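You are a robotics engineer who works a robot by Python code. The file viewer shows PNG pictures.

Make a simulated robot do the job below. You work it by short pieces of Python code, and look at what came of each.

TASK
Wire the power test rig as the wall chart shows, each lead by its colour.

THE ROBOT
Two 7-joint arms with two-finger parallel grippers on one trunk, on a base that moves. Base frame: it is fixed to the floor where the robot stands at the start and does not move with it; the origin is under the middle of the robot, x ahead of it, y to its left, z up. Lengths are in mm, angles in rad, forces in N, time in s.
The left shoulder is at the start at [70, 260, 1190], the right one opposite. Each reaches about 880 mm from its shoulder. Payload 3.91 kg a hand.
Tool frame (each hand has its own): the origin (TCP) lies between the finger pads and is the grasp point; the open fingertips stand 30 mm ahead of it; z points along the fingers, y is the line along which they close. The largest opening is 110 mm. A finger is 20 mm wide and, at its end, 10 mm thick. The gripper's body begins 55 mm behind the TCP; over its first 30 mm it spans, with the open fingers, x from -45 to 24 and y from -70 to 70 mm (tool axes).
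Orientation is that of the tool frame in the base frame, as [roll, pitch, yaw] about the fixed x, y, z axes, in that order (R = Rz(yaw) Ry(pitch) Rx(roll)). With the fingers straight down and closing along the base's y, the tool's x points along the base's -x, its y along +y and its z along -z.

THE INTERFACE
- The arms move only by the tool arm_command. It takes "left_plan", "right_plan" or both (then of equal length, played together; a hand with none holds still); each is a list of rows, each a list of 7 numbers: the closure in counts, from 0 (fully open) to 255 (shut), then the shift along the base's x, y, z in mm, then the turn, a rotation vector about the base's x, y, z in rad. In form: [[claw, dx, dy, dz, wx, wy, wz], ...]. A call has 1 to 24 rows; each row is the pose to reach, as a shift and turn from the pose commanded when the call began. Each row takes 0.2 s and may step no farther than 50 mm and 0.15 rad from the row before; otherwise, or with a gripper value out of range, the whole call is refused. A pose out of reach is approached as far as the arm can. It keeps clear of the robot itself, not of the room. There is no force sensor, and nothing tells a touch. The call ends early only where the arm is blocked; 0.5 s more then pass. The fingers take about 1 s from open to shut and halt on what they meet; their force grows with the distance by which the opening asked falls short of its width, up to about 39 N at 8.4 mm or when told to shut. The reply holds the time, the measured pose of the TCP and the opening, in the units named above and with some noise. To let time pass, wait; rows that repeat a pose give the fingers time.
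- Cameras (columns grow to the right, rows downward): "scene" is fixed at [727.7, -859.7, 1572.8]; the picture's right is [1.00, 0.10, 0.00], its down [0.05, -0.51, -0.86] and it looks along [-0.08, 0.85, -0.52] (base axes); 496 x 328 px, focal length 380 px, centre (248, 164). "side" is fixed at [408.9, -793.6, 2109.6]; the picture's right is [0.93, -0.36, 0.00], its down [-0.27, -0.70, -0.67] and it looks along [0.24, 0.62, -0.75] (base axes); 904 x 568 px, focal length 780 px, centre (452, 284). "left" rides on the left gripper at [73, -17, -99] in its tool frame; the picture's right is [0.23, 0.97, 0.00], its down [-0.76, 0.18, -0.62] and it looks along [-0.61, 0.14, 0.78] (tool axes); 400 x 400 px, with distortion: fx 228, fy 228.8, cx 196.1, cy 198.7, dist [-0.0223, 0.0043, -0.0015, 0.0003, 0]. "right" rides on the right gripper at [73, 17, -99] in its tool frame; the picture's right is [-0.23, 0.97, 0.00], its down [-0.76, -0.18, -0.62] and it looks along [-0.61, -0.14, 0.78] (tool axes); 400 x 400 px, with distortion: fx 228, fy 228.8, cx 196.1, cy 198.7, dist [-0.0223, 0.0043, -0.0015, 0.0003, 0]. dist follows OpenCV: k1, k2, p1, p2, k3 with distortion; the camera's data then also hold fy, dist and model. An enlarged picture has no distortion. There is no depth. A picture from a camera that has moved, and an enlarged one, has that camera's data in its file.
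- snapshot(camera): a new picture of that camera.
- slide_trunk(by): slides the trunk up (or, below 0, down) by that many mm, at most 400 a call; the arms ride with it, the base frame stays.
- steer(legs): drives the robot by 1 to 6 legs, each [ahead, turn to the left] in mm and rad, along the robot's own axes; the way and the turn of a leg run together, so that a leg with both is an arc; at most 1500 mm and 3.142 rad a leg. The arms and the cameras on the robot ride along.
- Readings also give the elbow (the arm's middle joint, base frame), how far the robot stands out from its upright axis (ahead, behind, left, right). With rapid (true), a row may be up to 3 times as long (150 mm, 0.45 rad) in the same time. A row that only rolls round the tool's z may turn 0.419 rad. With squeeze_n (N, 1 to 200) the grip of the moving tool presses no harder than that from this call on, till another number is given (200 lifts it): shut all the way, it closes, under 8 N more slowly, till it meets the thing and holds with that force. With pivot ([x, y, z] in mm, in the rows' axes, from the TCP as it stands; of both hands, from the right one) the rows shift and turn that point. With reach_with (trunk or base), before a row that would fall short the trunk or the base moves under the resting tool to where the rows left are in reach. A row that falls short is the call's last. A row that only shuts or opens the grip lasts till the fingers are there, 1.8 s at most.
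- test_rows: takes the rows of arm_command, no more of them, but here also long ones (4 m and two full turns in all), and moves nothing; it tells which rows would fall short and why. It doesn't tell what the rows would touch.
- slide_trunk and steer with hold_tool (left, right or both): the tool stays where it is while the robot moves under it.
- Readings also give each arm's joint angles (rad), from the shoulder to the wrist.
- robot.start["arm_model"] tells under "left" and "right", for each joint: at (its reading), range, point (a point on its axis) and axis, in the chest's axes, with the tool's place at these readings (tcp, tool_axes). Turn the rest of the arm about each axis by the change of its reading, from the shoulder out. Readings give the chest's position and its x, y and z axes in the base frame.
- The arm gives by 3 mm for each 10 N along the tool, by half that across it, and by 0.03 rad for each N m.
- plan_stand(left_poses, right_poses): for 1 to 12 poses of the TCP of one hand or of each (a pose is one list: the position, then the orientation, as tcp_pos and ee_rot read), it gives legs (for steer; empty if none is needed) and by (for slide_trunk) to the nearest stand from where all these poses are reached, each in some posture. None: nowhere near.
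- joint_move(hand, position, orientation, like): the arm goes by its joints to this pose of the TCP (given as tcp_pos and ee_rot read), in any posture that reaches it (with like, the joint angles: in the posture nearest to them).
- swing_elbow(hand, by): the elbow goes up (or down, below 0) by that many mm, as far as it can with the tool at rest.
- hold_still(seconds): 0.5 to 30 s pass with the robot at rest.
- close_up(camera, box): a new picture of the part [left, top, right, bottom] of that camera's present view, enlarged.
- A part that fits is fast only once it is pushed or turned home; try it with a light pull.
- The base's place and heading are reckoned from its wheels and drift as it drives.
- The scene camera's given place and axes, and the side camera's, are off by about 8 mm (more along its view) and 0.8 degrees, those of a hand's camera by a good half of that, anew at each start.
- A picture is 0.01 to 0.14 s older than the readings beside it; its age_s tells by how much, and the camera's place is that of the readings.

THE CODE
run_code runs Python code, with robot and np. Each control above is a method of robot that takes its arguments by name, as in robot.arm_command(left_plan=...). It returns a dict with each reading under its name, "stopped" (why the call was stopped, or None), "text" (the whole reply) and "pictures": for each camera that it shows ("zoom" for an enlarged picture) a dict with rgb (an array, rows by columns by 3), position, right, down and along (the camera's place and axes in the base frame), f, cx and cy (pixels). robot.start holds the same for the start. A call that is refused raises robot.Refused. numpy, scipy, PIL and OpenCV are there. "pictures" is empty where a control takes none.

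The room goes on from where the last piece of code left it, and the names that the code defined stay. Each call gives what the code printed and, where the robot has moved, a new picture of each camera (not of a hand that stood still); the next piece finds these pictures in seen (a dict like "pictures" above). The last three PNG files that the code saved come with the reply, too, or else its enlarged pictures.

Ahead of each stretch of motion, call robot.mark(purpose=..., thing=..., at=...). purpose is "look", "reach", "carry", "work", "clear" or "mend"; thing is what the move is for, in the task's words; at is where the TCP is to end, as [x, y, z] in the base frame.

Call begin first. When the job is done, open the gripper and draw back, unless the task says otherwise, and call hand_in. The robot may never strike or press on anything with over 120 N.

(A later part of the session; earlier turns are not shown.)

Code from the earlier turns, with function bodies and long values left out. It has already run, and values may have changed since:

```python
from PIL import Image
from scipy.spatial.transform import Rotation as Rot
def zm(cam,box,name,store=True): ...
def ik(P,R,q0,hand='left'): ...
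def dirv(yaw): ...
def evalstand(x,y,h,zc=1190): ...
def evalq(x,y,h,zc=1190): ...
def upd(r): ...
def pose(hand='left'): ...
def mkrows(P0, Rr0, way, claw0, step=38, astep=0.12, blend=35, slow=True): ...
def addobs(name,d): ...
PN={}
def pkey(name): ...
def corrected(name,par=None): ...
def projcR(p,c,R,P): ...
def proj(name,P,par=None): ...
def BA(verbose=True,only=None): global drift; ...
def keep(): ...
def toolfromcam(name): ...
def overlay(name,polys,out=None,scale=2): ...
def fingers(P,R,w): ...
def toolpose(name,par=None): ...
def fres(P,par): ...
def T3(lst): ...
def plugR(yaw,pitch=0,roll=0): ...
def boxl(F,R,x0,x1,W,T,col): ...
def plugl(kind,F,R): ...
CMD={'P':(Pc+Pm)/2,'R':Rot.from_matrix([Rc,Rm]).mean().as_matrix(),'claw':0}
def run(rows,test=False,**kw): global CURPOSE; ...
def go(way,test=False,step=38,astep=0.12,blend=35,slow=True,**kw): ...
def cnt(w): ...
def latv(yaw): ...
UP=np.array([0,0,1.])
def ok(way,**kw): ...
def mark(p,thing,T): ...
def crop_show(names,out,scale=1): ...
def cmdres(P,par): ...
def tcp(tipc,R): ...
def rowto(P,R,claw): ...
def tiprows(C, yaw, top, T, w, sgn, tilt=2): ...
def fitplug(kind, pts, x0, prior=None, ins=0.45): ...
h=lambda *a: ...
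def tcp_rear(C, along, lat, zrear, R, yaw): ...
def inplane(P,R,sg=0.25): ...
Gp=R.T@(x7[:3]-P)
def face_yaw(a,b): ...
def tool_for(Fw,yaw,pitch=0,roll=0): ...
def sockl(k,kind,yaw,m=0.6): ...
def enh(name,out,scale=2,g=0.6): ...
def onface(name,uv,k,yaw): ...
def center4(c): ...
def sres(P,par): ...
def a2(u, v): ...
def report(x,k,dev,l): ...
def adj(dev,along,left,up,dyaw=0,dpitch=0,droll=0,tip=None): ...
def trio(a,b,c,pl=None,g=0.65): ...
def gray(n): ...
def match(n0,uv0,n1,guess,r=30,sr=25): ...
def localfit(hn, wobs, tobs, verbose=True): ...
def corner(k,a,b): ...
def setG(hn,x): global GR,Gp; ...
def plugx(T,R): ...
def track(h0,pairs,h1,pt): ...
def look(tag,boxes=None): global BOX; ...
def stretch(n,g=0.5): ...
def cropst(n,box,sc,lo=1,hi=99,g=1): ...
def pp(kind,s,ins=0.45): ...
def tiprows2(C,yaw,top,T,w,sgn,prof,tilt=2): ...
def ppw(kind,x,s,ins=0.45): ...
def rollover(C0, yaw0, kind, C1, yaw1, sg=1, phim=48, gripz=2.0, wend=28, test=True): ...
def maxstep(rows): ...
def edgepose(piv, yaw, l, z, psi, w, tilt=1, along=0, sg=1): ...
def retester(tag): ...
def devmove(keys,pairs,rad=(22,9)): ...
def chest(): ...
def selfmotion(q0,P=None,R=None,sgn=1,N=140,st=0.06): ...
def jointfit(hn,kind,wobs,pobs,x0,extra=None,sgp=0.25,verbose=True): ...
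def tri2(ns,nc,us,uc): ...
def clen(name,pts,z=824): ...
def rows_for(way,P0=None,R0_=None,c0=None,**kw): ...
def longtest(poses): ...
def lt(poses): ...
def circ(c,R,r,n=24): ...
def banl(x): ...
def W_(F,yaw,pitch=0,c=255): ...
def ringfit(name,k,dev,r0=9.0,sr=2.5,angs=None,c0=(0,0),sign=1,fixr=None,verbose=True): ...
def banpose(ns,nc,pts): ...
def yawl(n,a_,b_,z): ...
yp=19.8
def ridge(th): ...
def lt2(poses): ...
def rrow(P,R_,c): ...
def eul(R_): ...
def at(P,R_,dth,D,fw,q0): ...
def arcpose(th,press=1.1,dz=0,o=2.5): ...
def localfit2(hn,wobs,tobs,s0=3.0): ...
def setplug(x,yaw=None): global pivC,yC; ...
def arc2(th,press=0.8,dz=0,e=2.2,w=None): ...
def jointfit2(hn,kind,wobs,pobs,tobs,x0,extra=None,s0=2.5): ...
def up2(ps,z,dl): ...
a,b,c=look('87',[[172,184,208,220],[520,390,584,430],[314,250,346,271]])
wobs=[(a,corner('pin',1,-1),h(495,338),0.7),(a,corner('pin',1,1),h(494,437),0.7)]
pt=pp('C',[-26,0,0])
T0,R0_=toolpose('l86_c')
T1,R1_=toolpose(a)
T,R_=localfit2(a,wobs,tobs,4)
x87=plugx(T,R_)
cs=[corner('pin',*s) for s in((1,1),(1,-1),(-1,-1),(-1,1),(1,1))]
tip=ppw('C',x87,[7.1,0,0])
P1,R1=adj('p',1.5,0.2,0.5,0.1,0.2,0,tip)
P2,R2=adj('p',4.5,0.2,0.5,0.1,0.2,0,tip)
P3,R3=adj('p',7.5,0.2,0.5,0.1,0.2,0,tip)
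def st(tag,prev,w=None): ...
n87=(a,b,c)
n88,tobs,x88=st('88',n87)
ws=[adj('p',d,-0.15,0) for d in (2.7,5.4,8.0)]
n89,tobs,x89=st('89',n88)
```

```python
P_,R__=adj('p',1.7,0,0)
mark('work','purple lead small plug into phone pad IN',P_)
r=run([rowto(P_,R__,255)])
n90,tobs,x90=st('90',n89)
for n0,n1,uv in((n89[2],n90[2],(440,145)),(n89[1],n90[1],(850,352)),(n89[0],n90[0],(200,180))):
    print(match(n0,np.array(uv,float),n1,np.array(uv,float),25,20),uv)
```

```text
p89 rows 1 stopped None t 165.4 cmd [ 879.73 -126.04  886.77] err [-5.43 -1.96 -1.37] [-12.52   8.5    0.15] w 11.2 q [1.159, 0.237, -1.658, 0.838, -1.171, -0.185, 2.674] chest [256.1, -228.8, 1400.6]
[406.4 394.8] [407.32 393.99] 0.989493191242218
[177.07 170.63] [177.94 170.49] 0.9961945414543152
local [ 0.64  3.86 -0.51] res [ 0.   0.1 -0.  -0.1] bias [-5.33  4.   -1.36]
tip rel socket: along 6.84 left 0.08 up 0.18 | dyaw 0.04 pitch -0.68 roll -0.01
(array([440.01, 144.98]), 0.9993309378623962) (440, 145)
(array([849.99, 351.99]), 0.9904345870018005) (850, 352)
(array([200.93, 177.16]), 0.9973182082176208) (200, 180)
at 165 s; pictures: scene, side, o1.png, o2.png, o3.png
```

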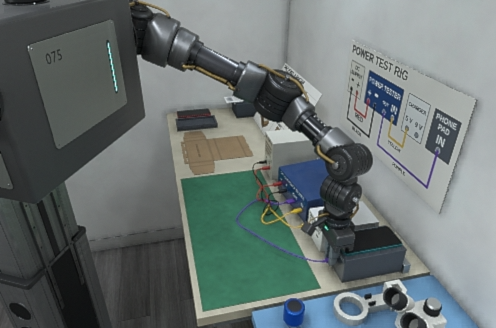

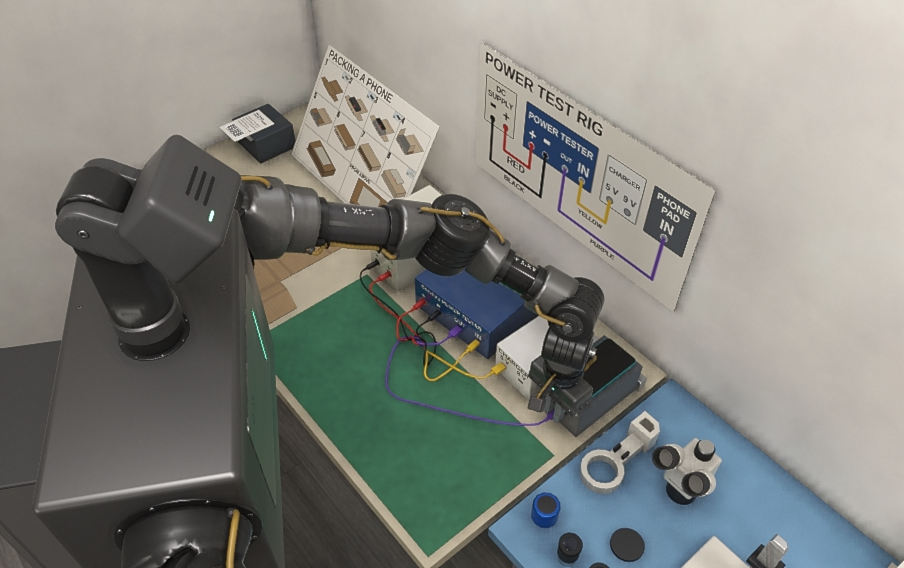

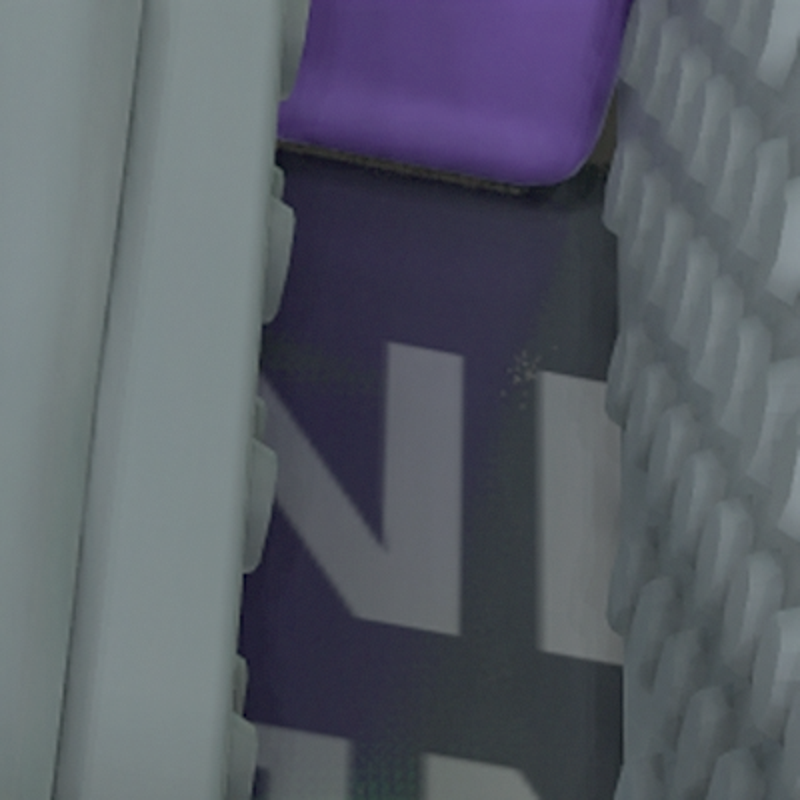

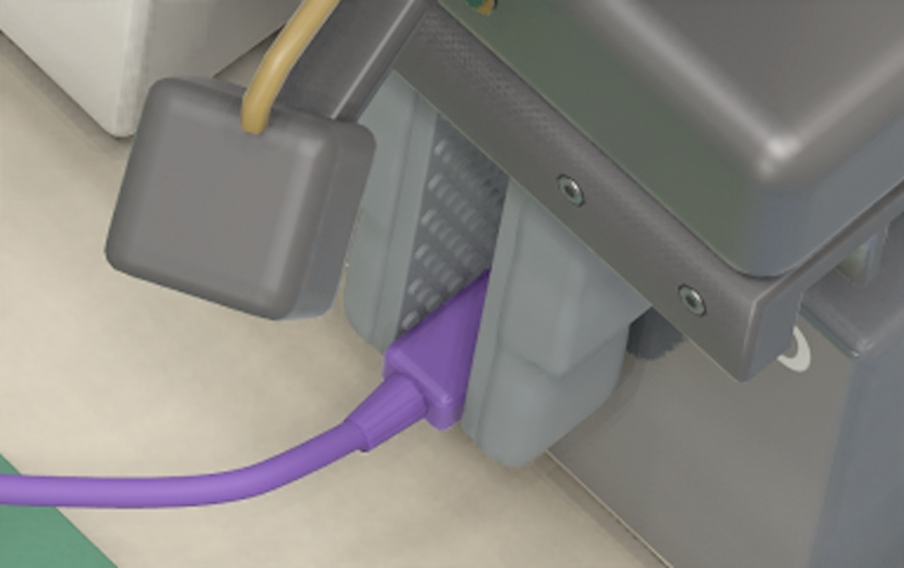

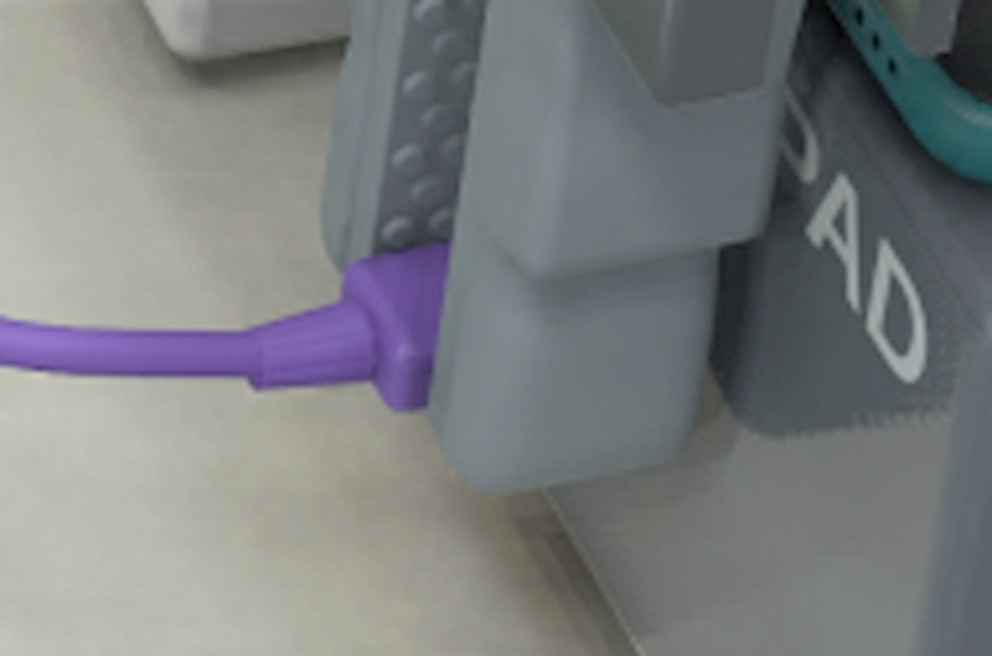

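```python
ws=[adj('p',d,0,0) for d in (-5.5,-10.1)]
mark('work','light pull on purple lead small plug',ws[-1][0])
r=run([rowto(P_,R__,255) for P_,R__ in ws])
n91,tobs,x91=st('91',n90)
for n0,n1,uv in((n90[2],n91[2],(440,145)),(n90[1],n91[1],(850,352)),(n90[0],n91[0],(200,180))):
    print(match(n0,np.array(uv,float),n1,np.array(uv,float),25,30),uv)
```

```text
p90 rows 2 stopped None t 166.0 cmd [ 870.23 -129.46  886.77] err [ 3.57  1.36 -1.67] [-8.41 -5.99  4.06] w 11.2 q [1.155, 0.26, -1.648, 0.901, -1.168, -0.227, 2.709] chest [259.3, -227.2, 1399.8]
[407.39 394.17] [407.46 396.31] 0.9884223937988281
[177.92 170.32] [177.8  172.67] 0.9867259860038757
local [-0.08  4.55 -0.68] res [ 0.1  0.1 -0.  -0.1] bias [ 3.64  7.28 -1.48]
tip rel socket: along 6.80 left 0.11 up 0.45 | dyaw 0.31 pitch 0.42 roll -0.25
(array([440.01, 144.99]), 0.9992873072624207) (440, 145)
(array([849.92, 352.01]), 0.9881762862205505) (850, 352)
(array([198.62, 182.79]), 0.99588543176651) (200, 180)
at 166 s; pictures: scene, right, side, o1.png, o2.png, o3.png
```

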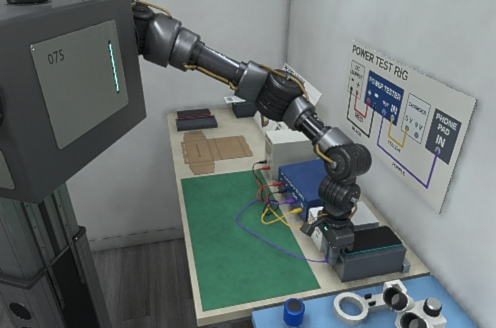

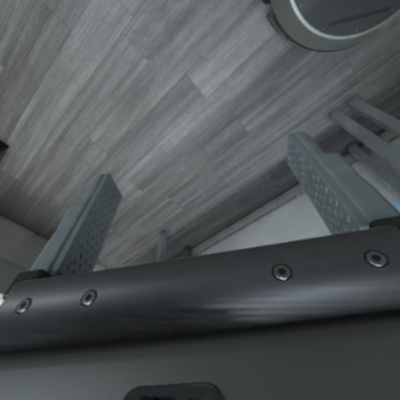

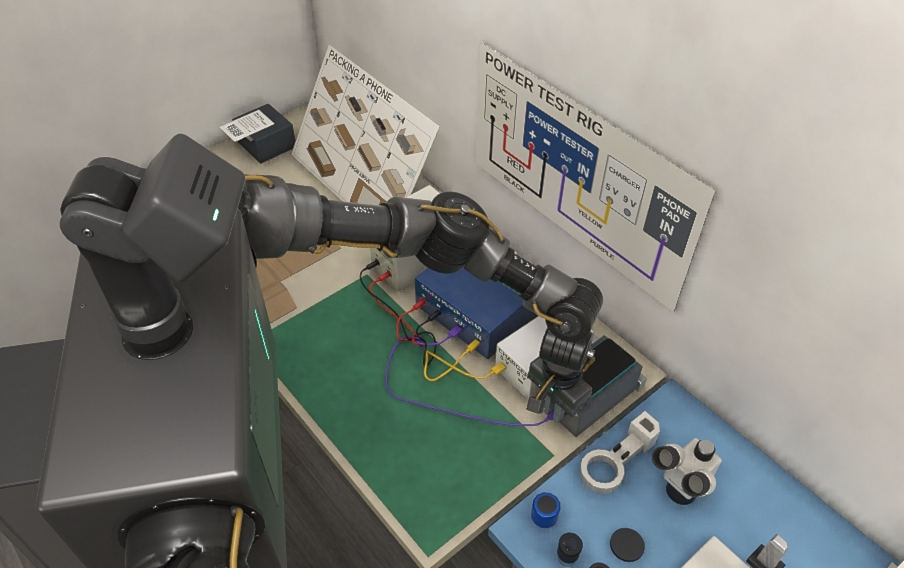

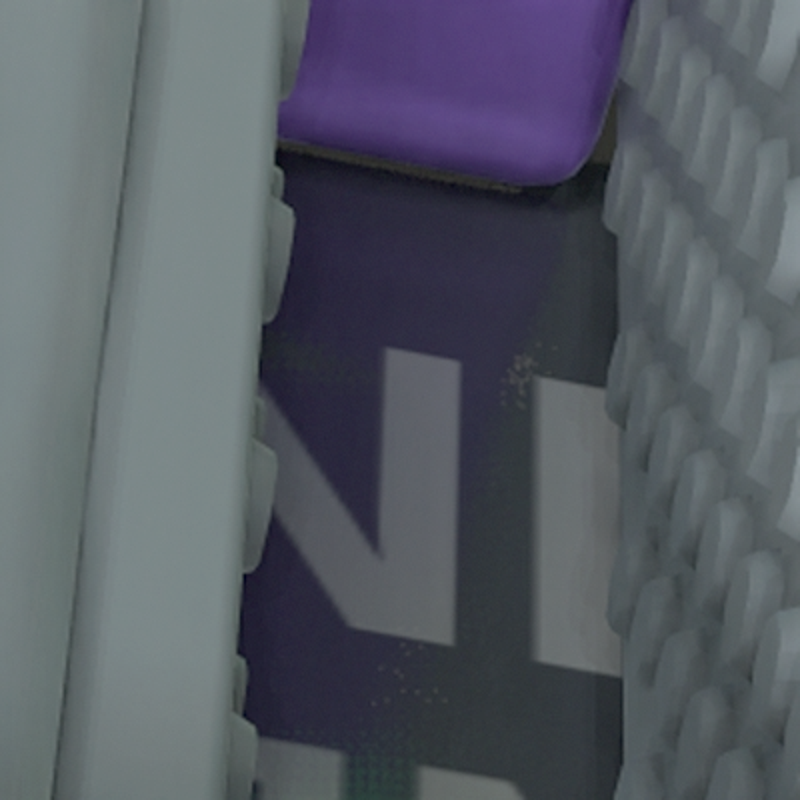

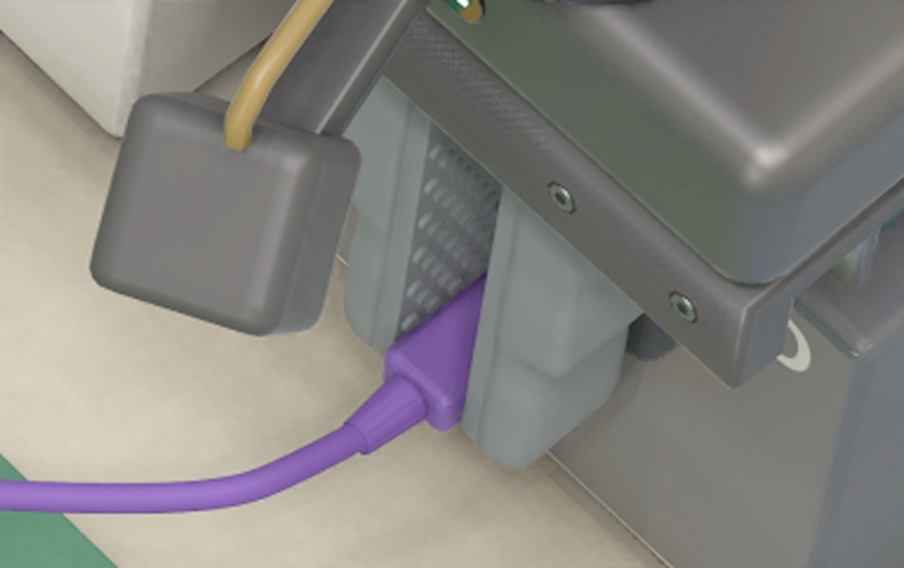

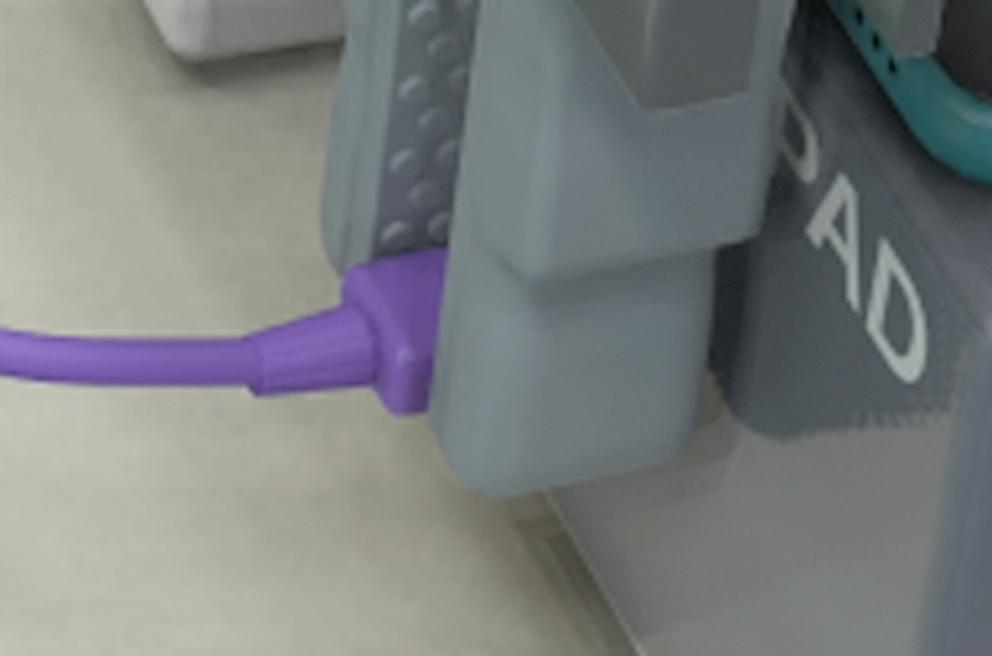

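```python
zm('side',[352,245,432,295],'sF1',False);zm('side',[390,285,480,342],'sF2',False);zm('side',[440,320,530,377],'sF3',False)
for i,n in enumerate(['sF1','sF2','sF3']): enh(n,'o%d.png'%(i+1),1,0.7)
```

```text
at 166 s; pictures: o1.png.png, o2.png.png, o3.png.png
```

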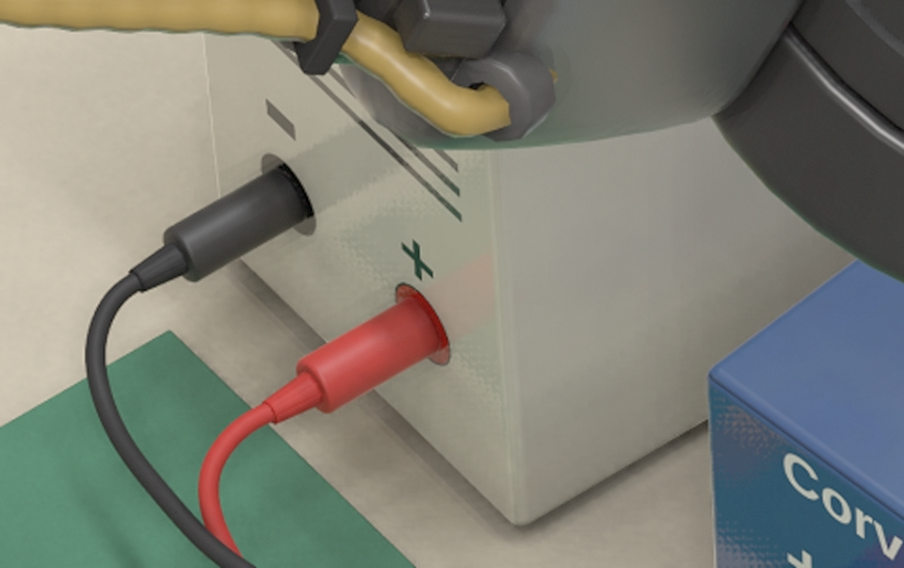

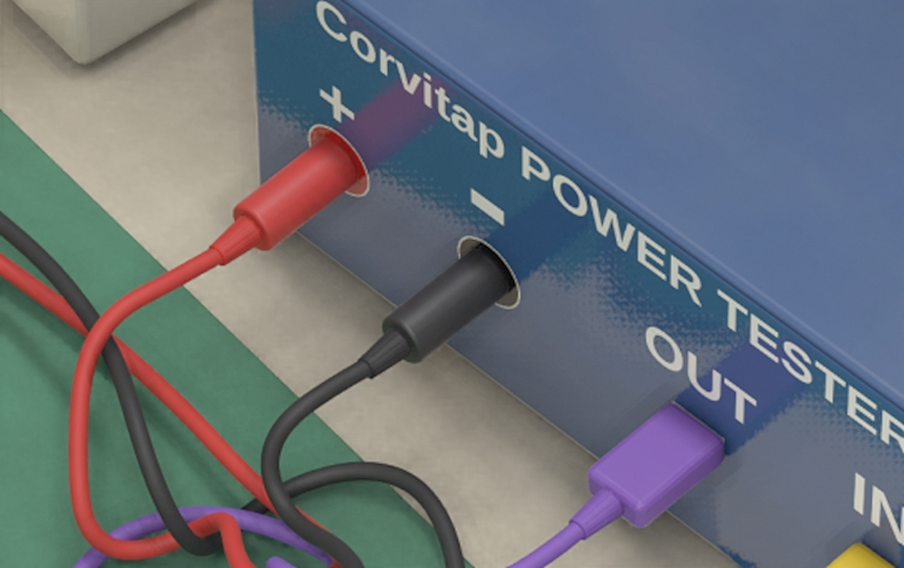

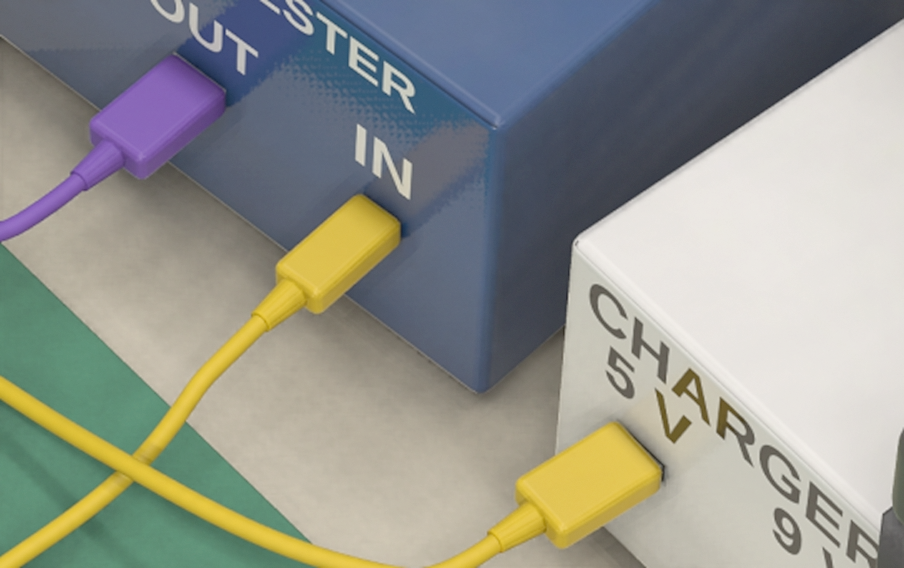

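```python
Pn,Rn=adj('p',2.0,0,0)
Pend=np.array([745.,-185.,1050.])
mark('clear','purple lead small plug',Pend)
r=run([rowto(Pn,Rn,255),rowto(Pn,Rn,cnt(27))])
P0=CMD['P'].copy();R0=CMD['R'].copy();d=dirv(yp)
pts=[(P0-2*d+10*UP,cnt(27)),(P0-5*d+35*UP,cnt(27)),(P0-14*d+68*UP,cnt(40))]
Pa=pts[-1][0]
for s,cl in((0.27,150),(0.54,90),(0.78,40),(0.93,0),(1.0,0)):
    pts.append((Pa+(Pend-Pa)*s+UP*10*np.sin(np.pi*s),cl))
rows=[rowto(p_,R0,cl) for p_,cl in pts]
print([round(float(np.linalg.norm(np.array(rows[i][1:4])-(np.array(rows[i-1][1:4]) if i else 0))),1) for i in range(len(rows))])
t=run(rows,True)
a,b,c=look('92');trio(a,b,c)
```

```text
p91 rows 2 stopped None t 166.7 cmd [ 872.11 -128.78  886.77] err [1.59 1.28 0.13] [-0.96 -0.12  6.28] w 27.3 q [1.157, 0.246, -1.653, 0.874, -1.178, -0.216, 2.7] chest [257.4, -227.3, 1400.4]
[10.2, 25.2, 34.2, 47.4, 43.9, 35.7, 21.3, 9.8]
8 left hand would fall short: row 4, 5, 6, 7, 8 (row 4: joint 5, 7 at its end (1 is at the shoulder); short by 11.0 mm and 0.0 rad; another posture of the arm reaches the last pose; with reach_with the robot looks for a place from which the rows are in reach)
at 167 s; pictures: scene, left, side, o1.png, o2.png, o3.png
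```

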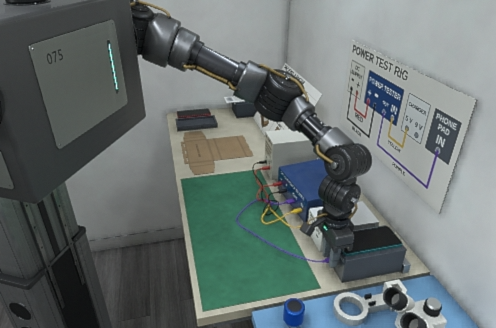

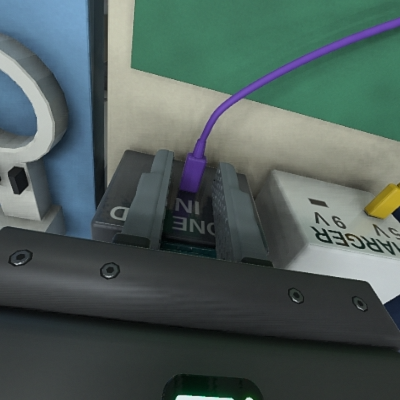

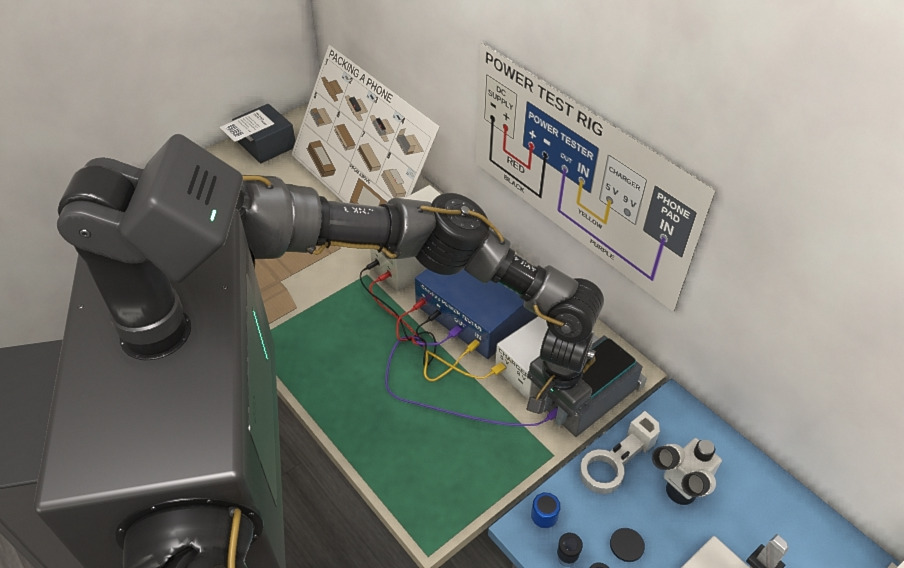

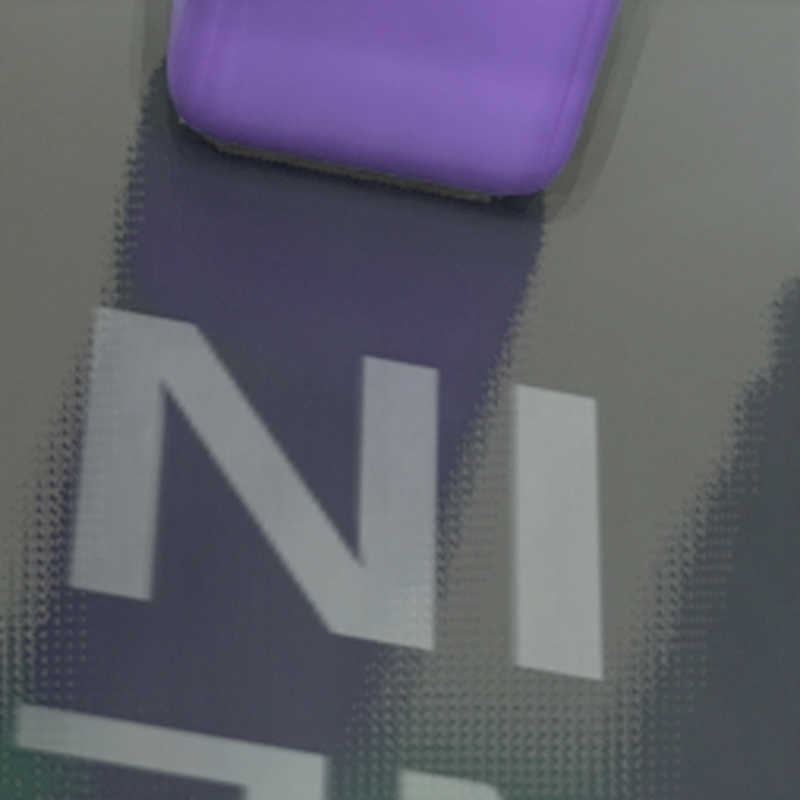

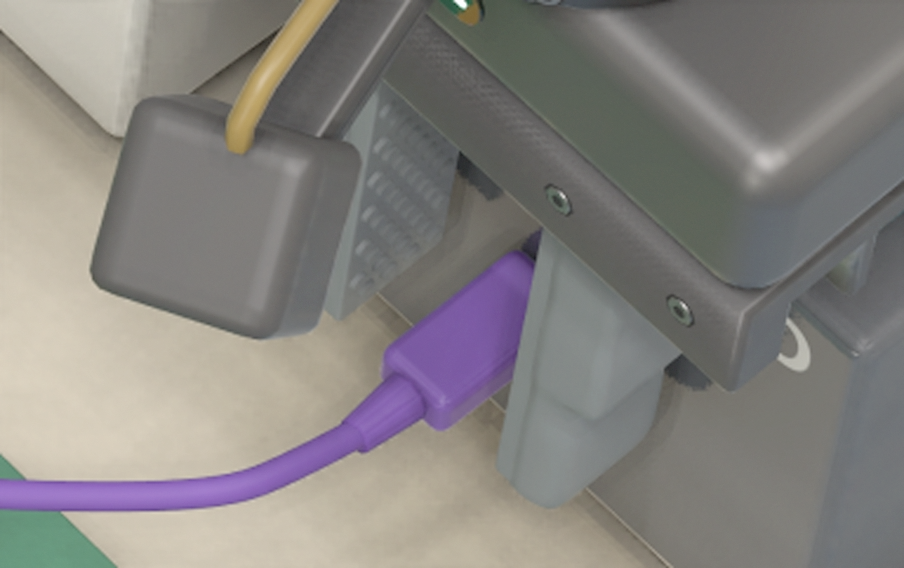

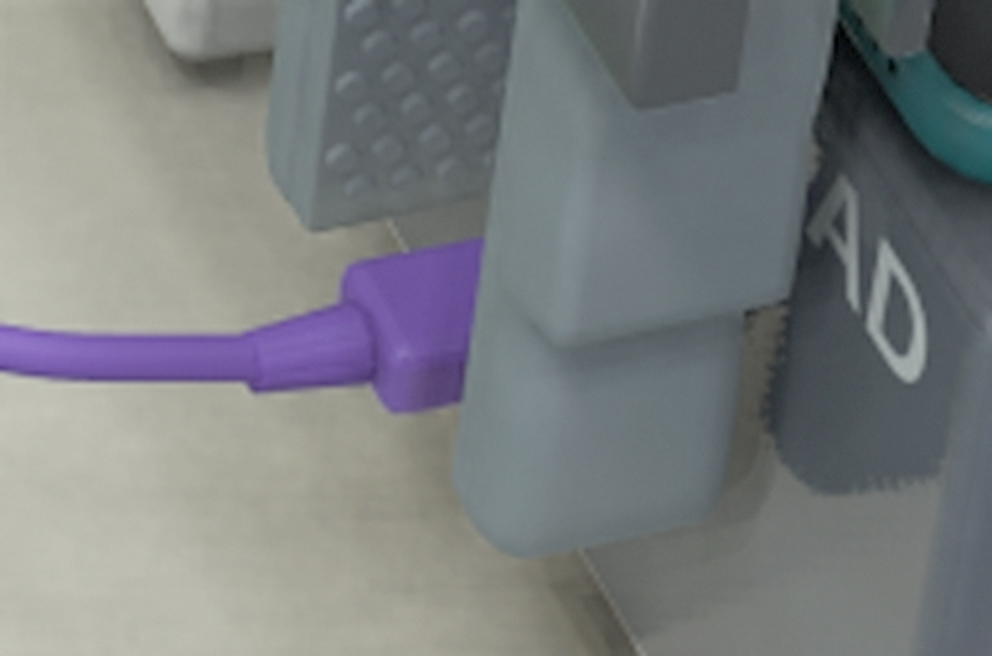

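```python
def retreat(Pend,dy):
    pts=[(P0-2*d+10*UP,cnt(27),0),(P0-5*d+35*UP,cnt(27),0),(P0-14*d+68*UP,cnt(40),0.12)]
    Pa=pts[-1][0]
    for s,cl in((0.25,150),(0.5,90),(0.75,40),(0.92,0),(1.0,0)):
        pts.append((Pa+(Pend-Pa)*s+UP*8*np.sin(np.pi*s),cl,0.12+0.88*s))
    return [rowto(p_,Rot.from_rotvec(np.radians(dy*f)*UP).as_matrix()@R0,cl) for p_,cl,f in pts]
for Pe,dy in (([750,-150,1050],-33),([750,-150,1050],33),([760,-100,1050],-33),([760,-100,1050],33)):
    print(Pe,dy);t=run(retreat(np.array(Pe,float),dy),True)
```

```text
[750, -150, 1050] -33
8 every row is in reach
[750, -150, 1050] 33
8 left hand would fall short: row 4, 5, 6, 7, 8 (row 4: joint 5, 7 at its end (1 is at the shoulder); short by 26.0 mm and 0.087 rad; another posture of the arm reaches the last pose; with reach_with the robot looks for a place from which the rows are in reach)
[760, -100, 1050] -33
8 every row is in reach
[760, -100, 1050] 33
8 left hand would fall short: row 4, 5, 6, 7, 8 (row 4: joint 5, 7 at its end (1 is at the shoulder); short by 25.0 mm and 0.07 rad; another posture of the arm reaches the last pose; with reach_with the robot looks for a place from which the rows are in reach)
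at 167 s; pictures: scene, side
```

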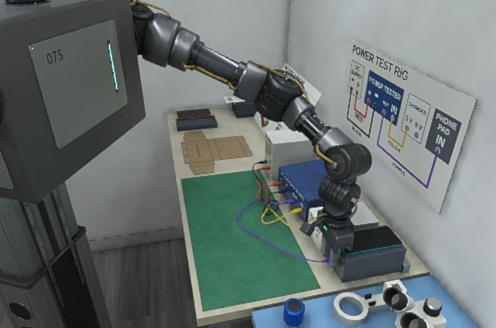

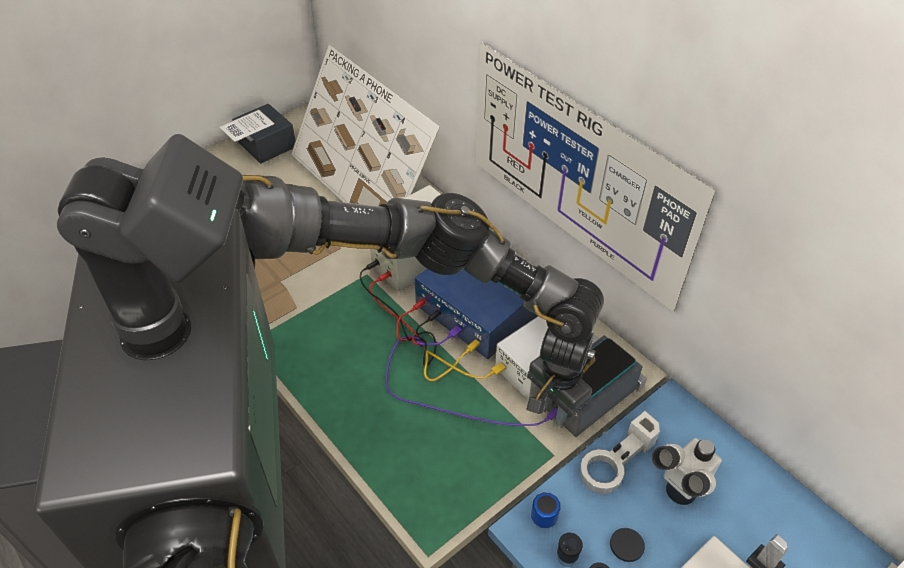

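```python
Pend=np.array([755.,-130.,1050.])
rows=retreat(Pend,-33);t=run(rows,True)
if 'every row is in reach' in t['text']:
    mark('clear','purple lead small plug',Pend)
    r=run(rows)
    print(r['text'])
    zm('side',[525,385,605,435],'sF4',False);zm('scene',[305,225,410,294],'cF4',False);zm('scene',[225,140,330,240],'cF5',False)
    for i,n in enumerate(['sF4','cF4','cF5']): enh(n,'o%d'%(i+1),1 if i==0 else 2,0.7)
```

```text
8 every row is in reach
p92 rows 8 stopped None t 168.8 cmd [ 755. -130. 1050.] err [ 1.3 -0.9 -1. ] [-5.28  3.51  4.95] w 110.0 q [1.559, 0.449, -1.89, 1.892, -1.272, -0.134, 2.948] chest [259.5, -227.0, 1403.9]
t: 168.8
left_tcp_pos: [756.3, -130.9, 1049.0]
left_ee_rot: [3.13, 0.02, 2.913]
left_gripper_width: 110.0
left_joint angles: [1.559, 0.449, -1.89, 1.892, -1.272, -0.134, 2.948]
left_elbow: [741.4, 90.7, 1388.5]
right_tcp_pos: [290.6, -787.7, 1111.5]
right_ee_rot: [-3.142, 0.0, 2.966]
right_gripper_width: 109.8
right_joint angles: [0.667, 2.112, -1.4, 2.426, -0.822, -0.155, 1.864]
right_elbow: [120.5, -812.9, 1539.7]
left joints allow a turn about the tool's z of: [6.109, 0.0]
trunk travel left (down, up): [-910.0, 30.0]
robot x, y, heading: [256.2, -226.1, -0.175]
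stands out: [529.0, 284.0, 468.0, 667.0]
chest position: [259.5, -227.0, 1403.9]
chest axes: [[0.9846, -0.1749, -0.0002], [0.1749, 0.9846, 0.0], [0.0002, -0.0001, 1.0]]
at 169 s; pictures: scene, left, side, o1.png, o2.png, o3.png
```

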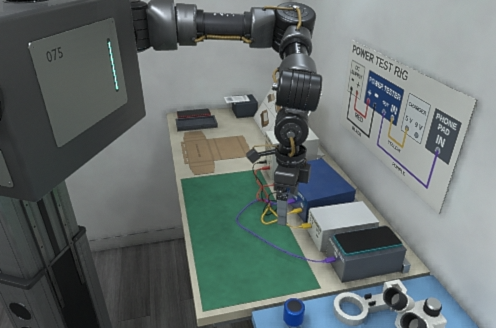

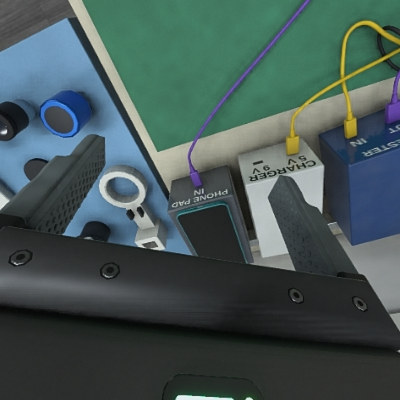

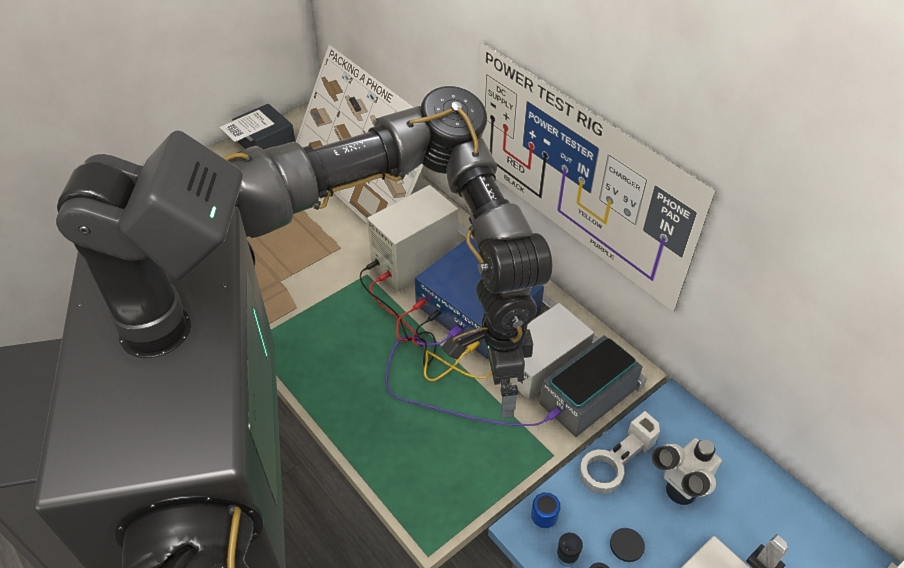

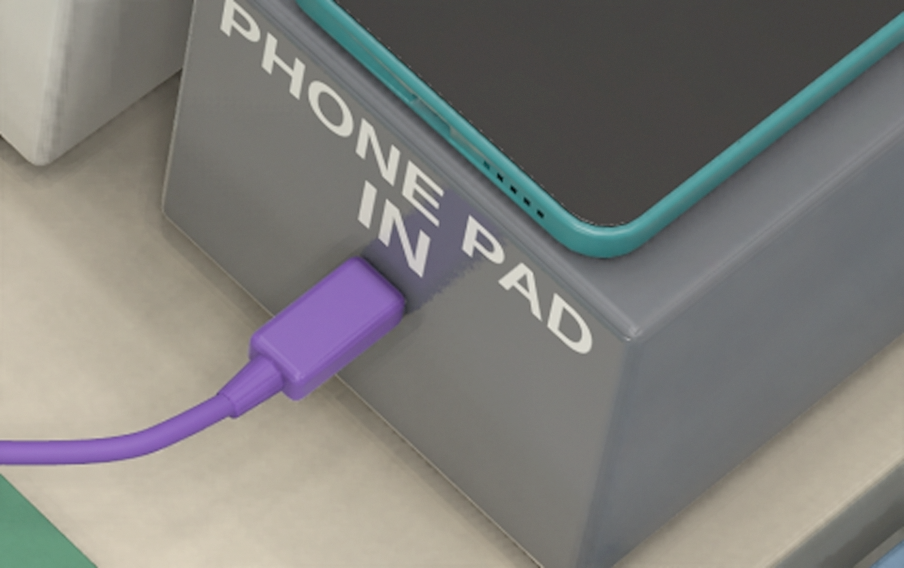

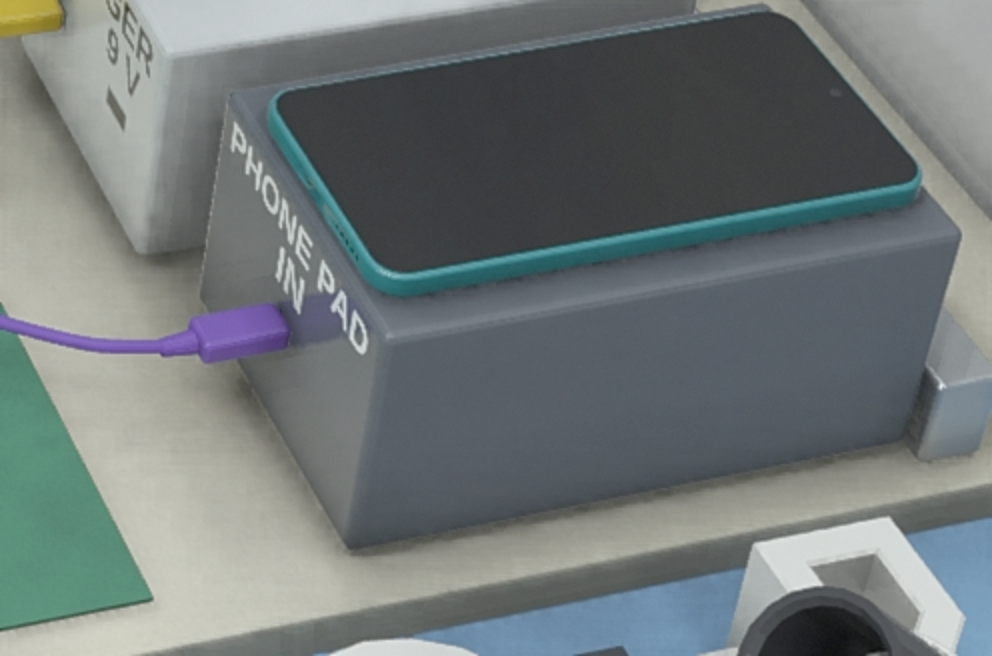

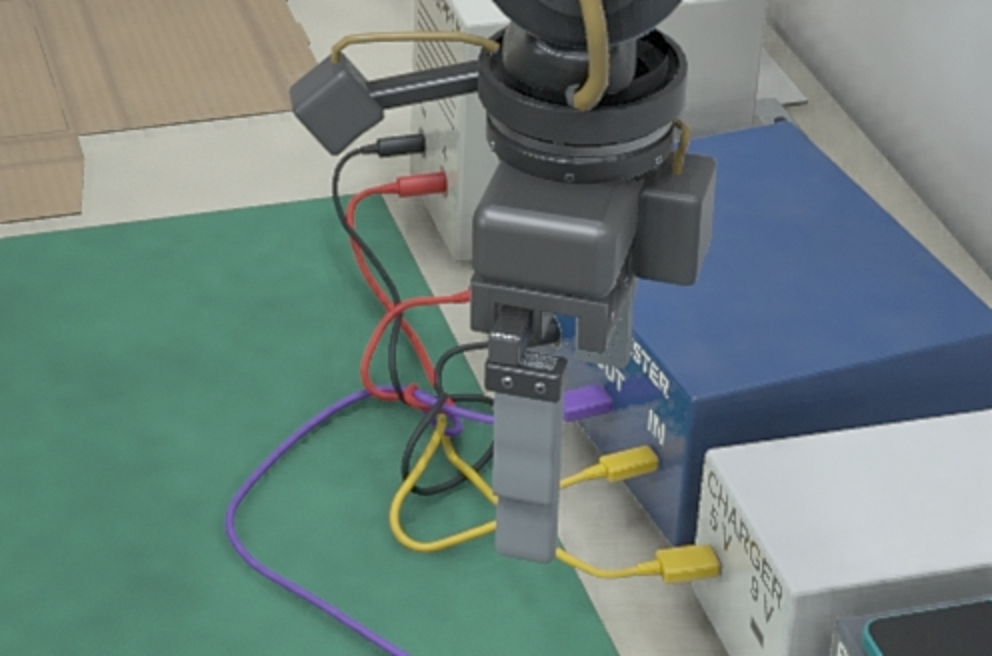

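```python
Image.fromarray(np.array(robot.start['pictures']['side']['rgb']).astype(np.uint8)).save('o1.png')
zm('side',[470,35,730,315],'sF6',False);enh('sF6','o2',1,0.9)
zm('side',[345,250,485,395],'sF7',False);enh('sF7','o3',1,0.7)
```

```text
at 169 s; pictures: o1.png, o2.png, o3.png
```

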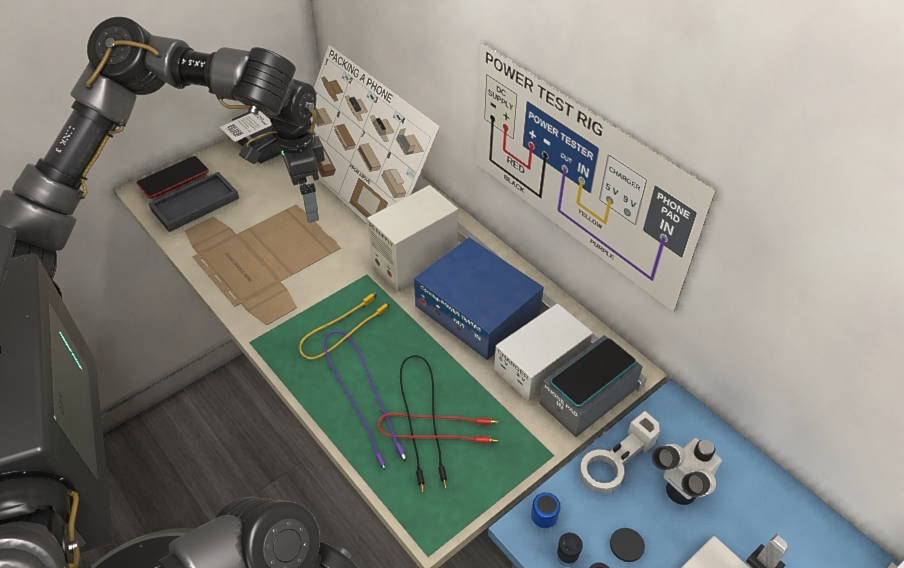

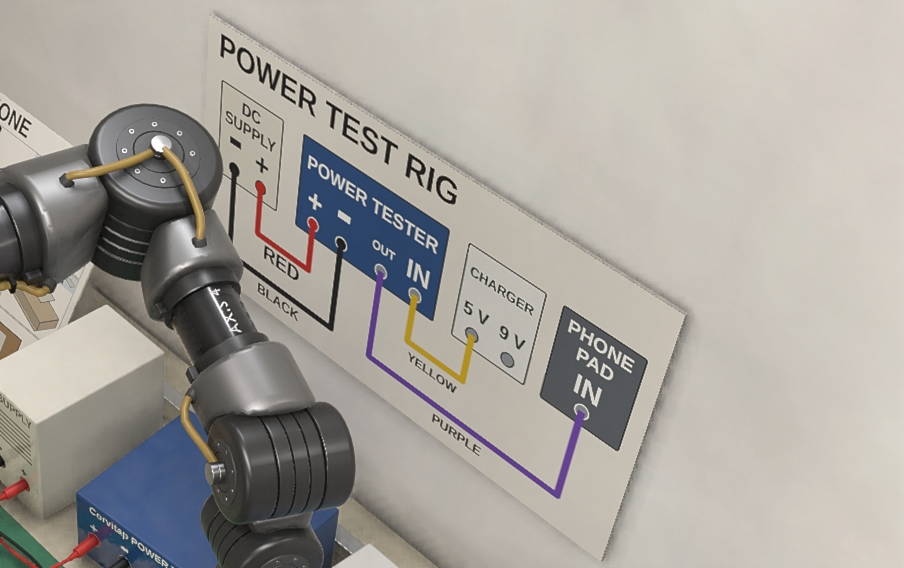

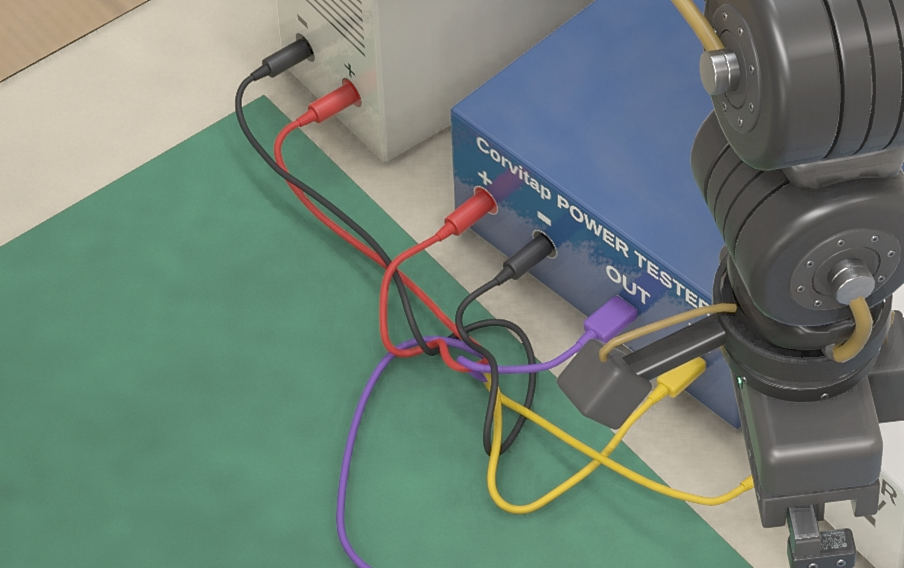

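Request:
hand_in()

```text
Handed in.
```

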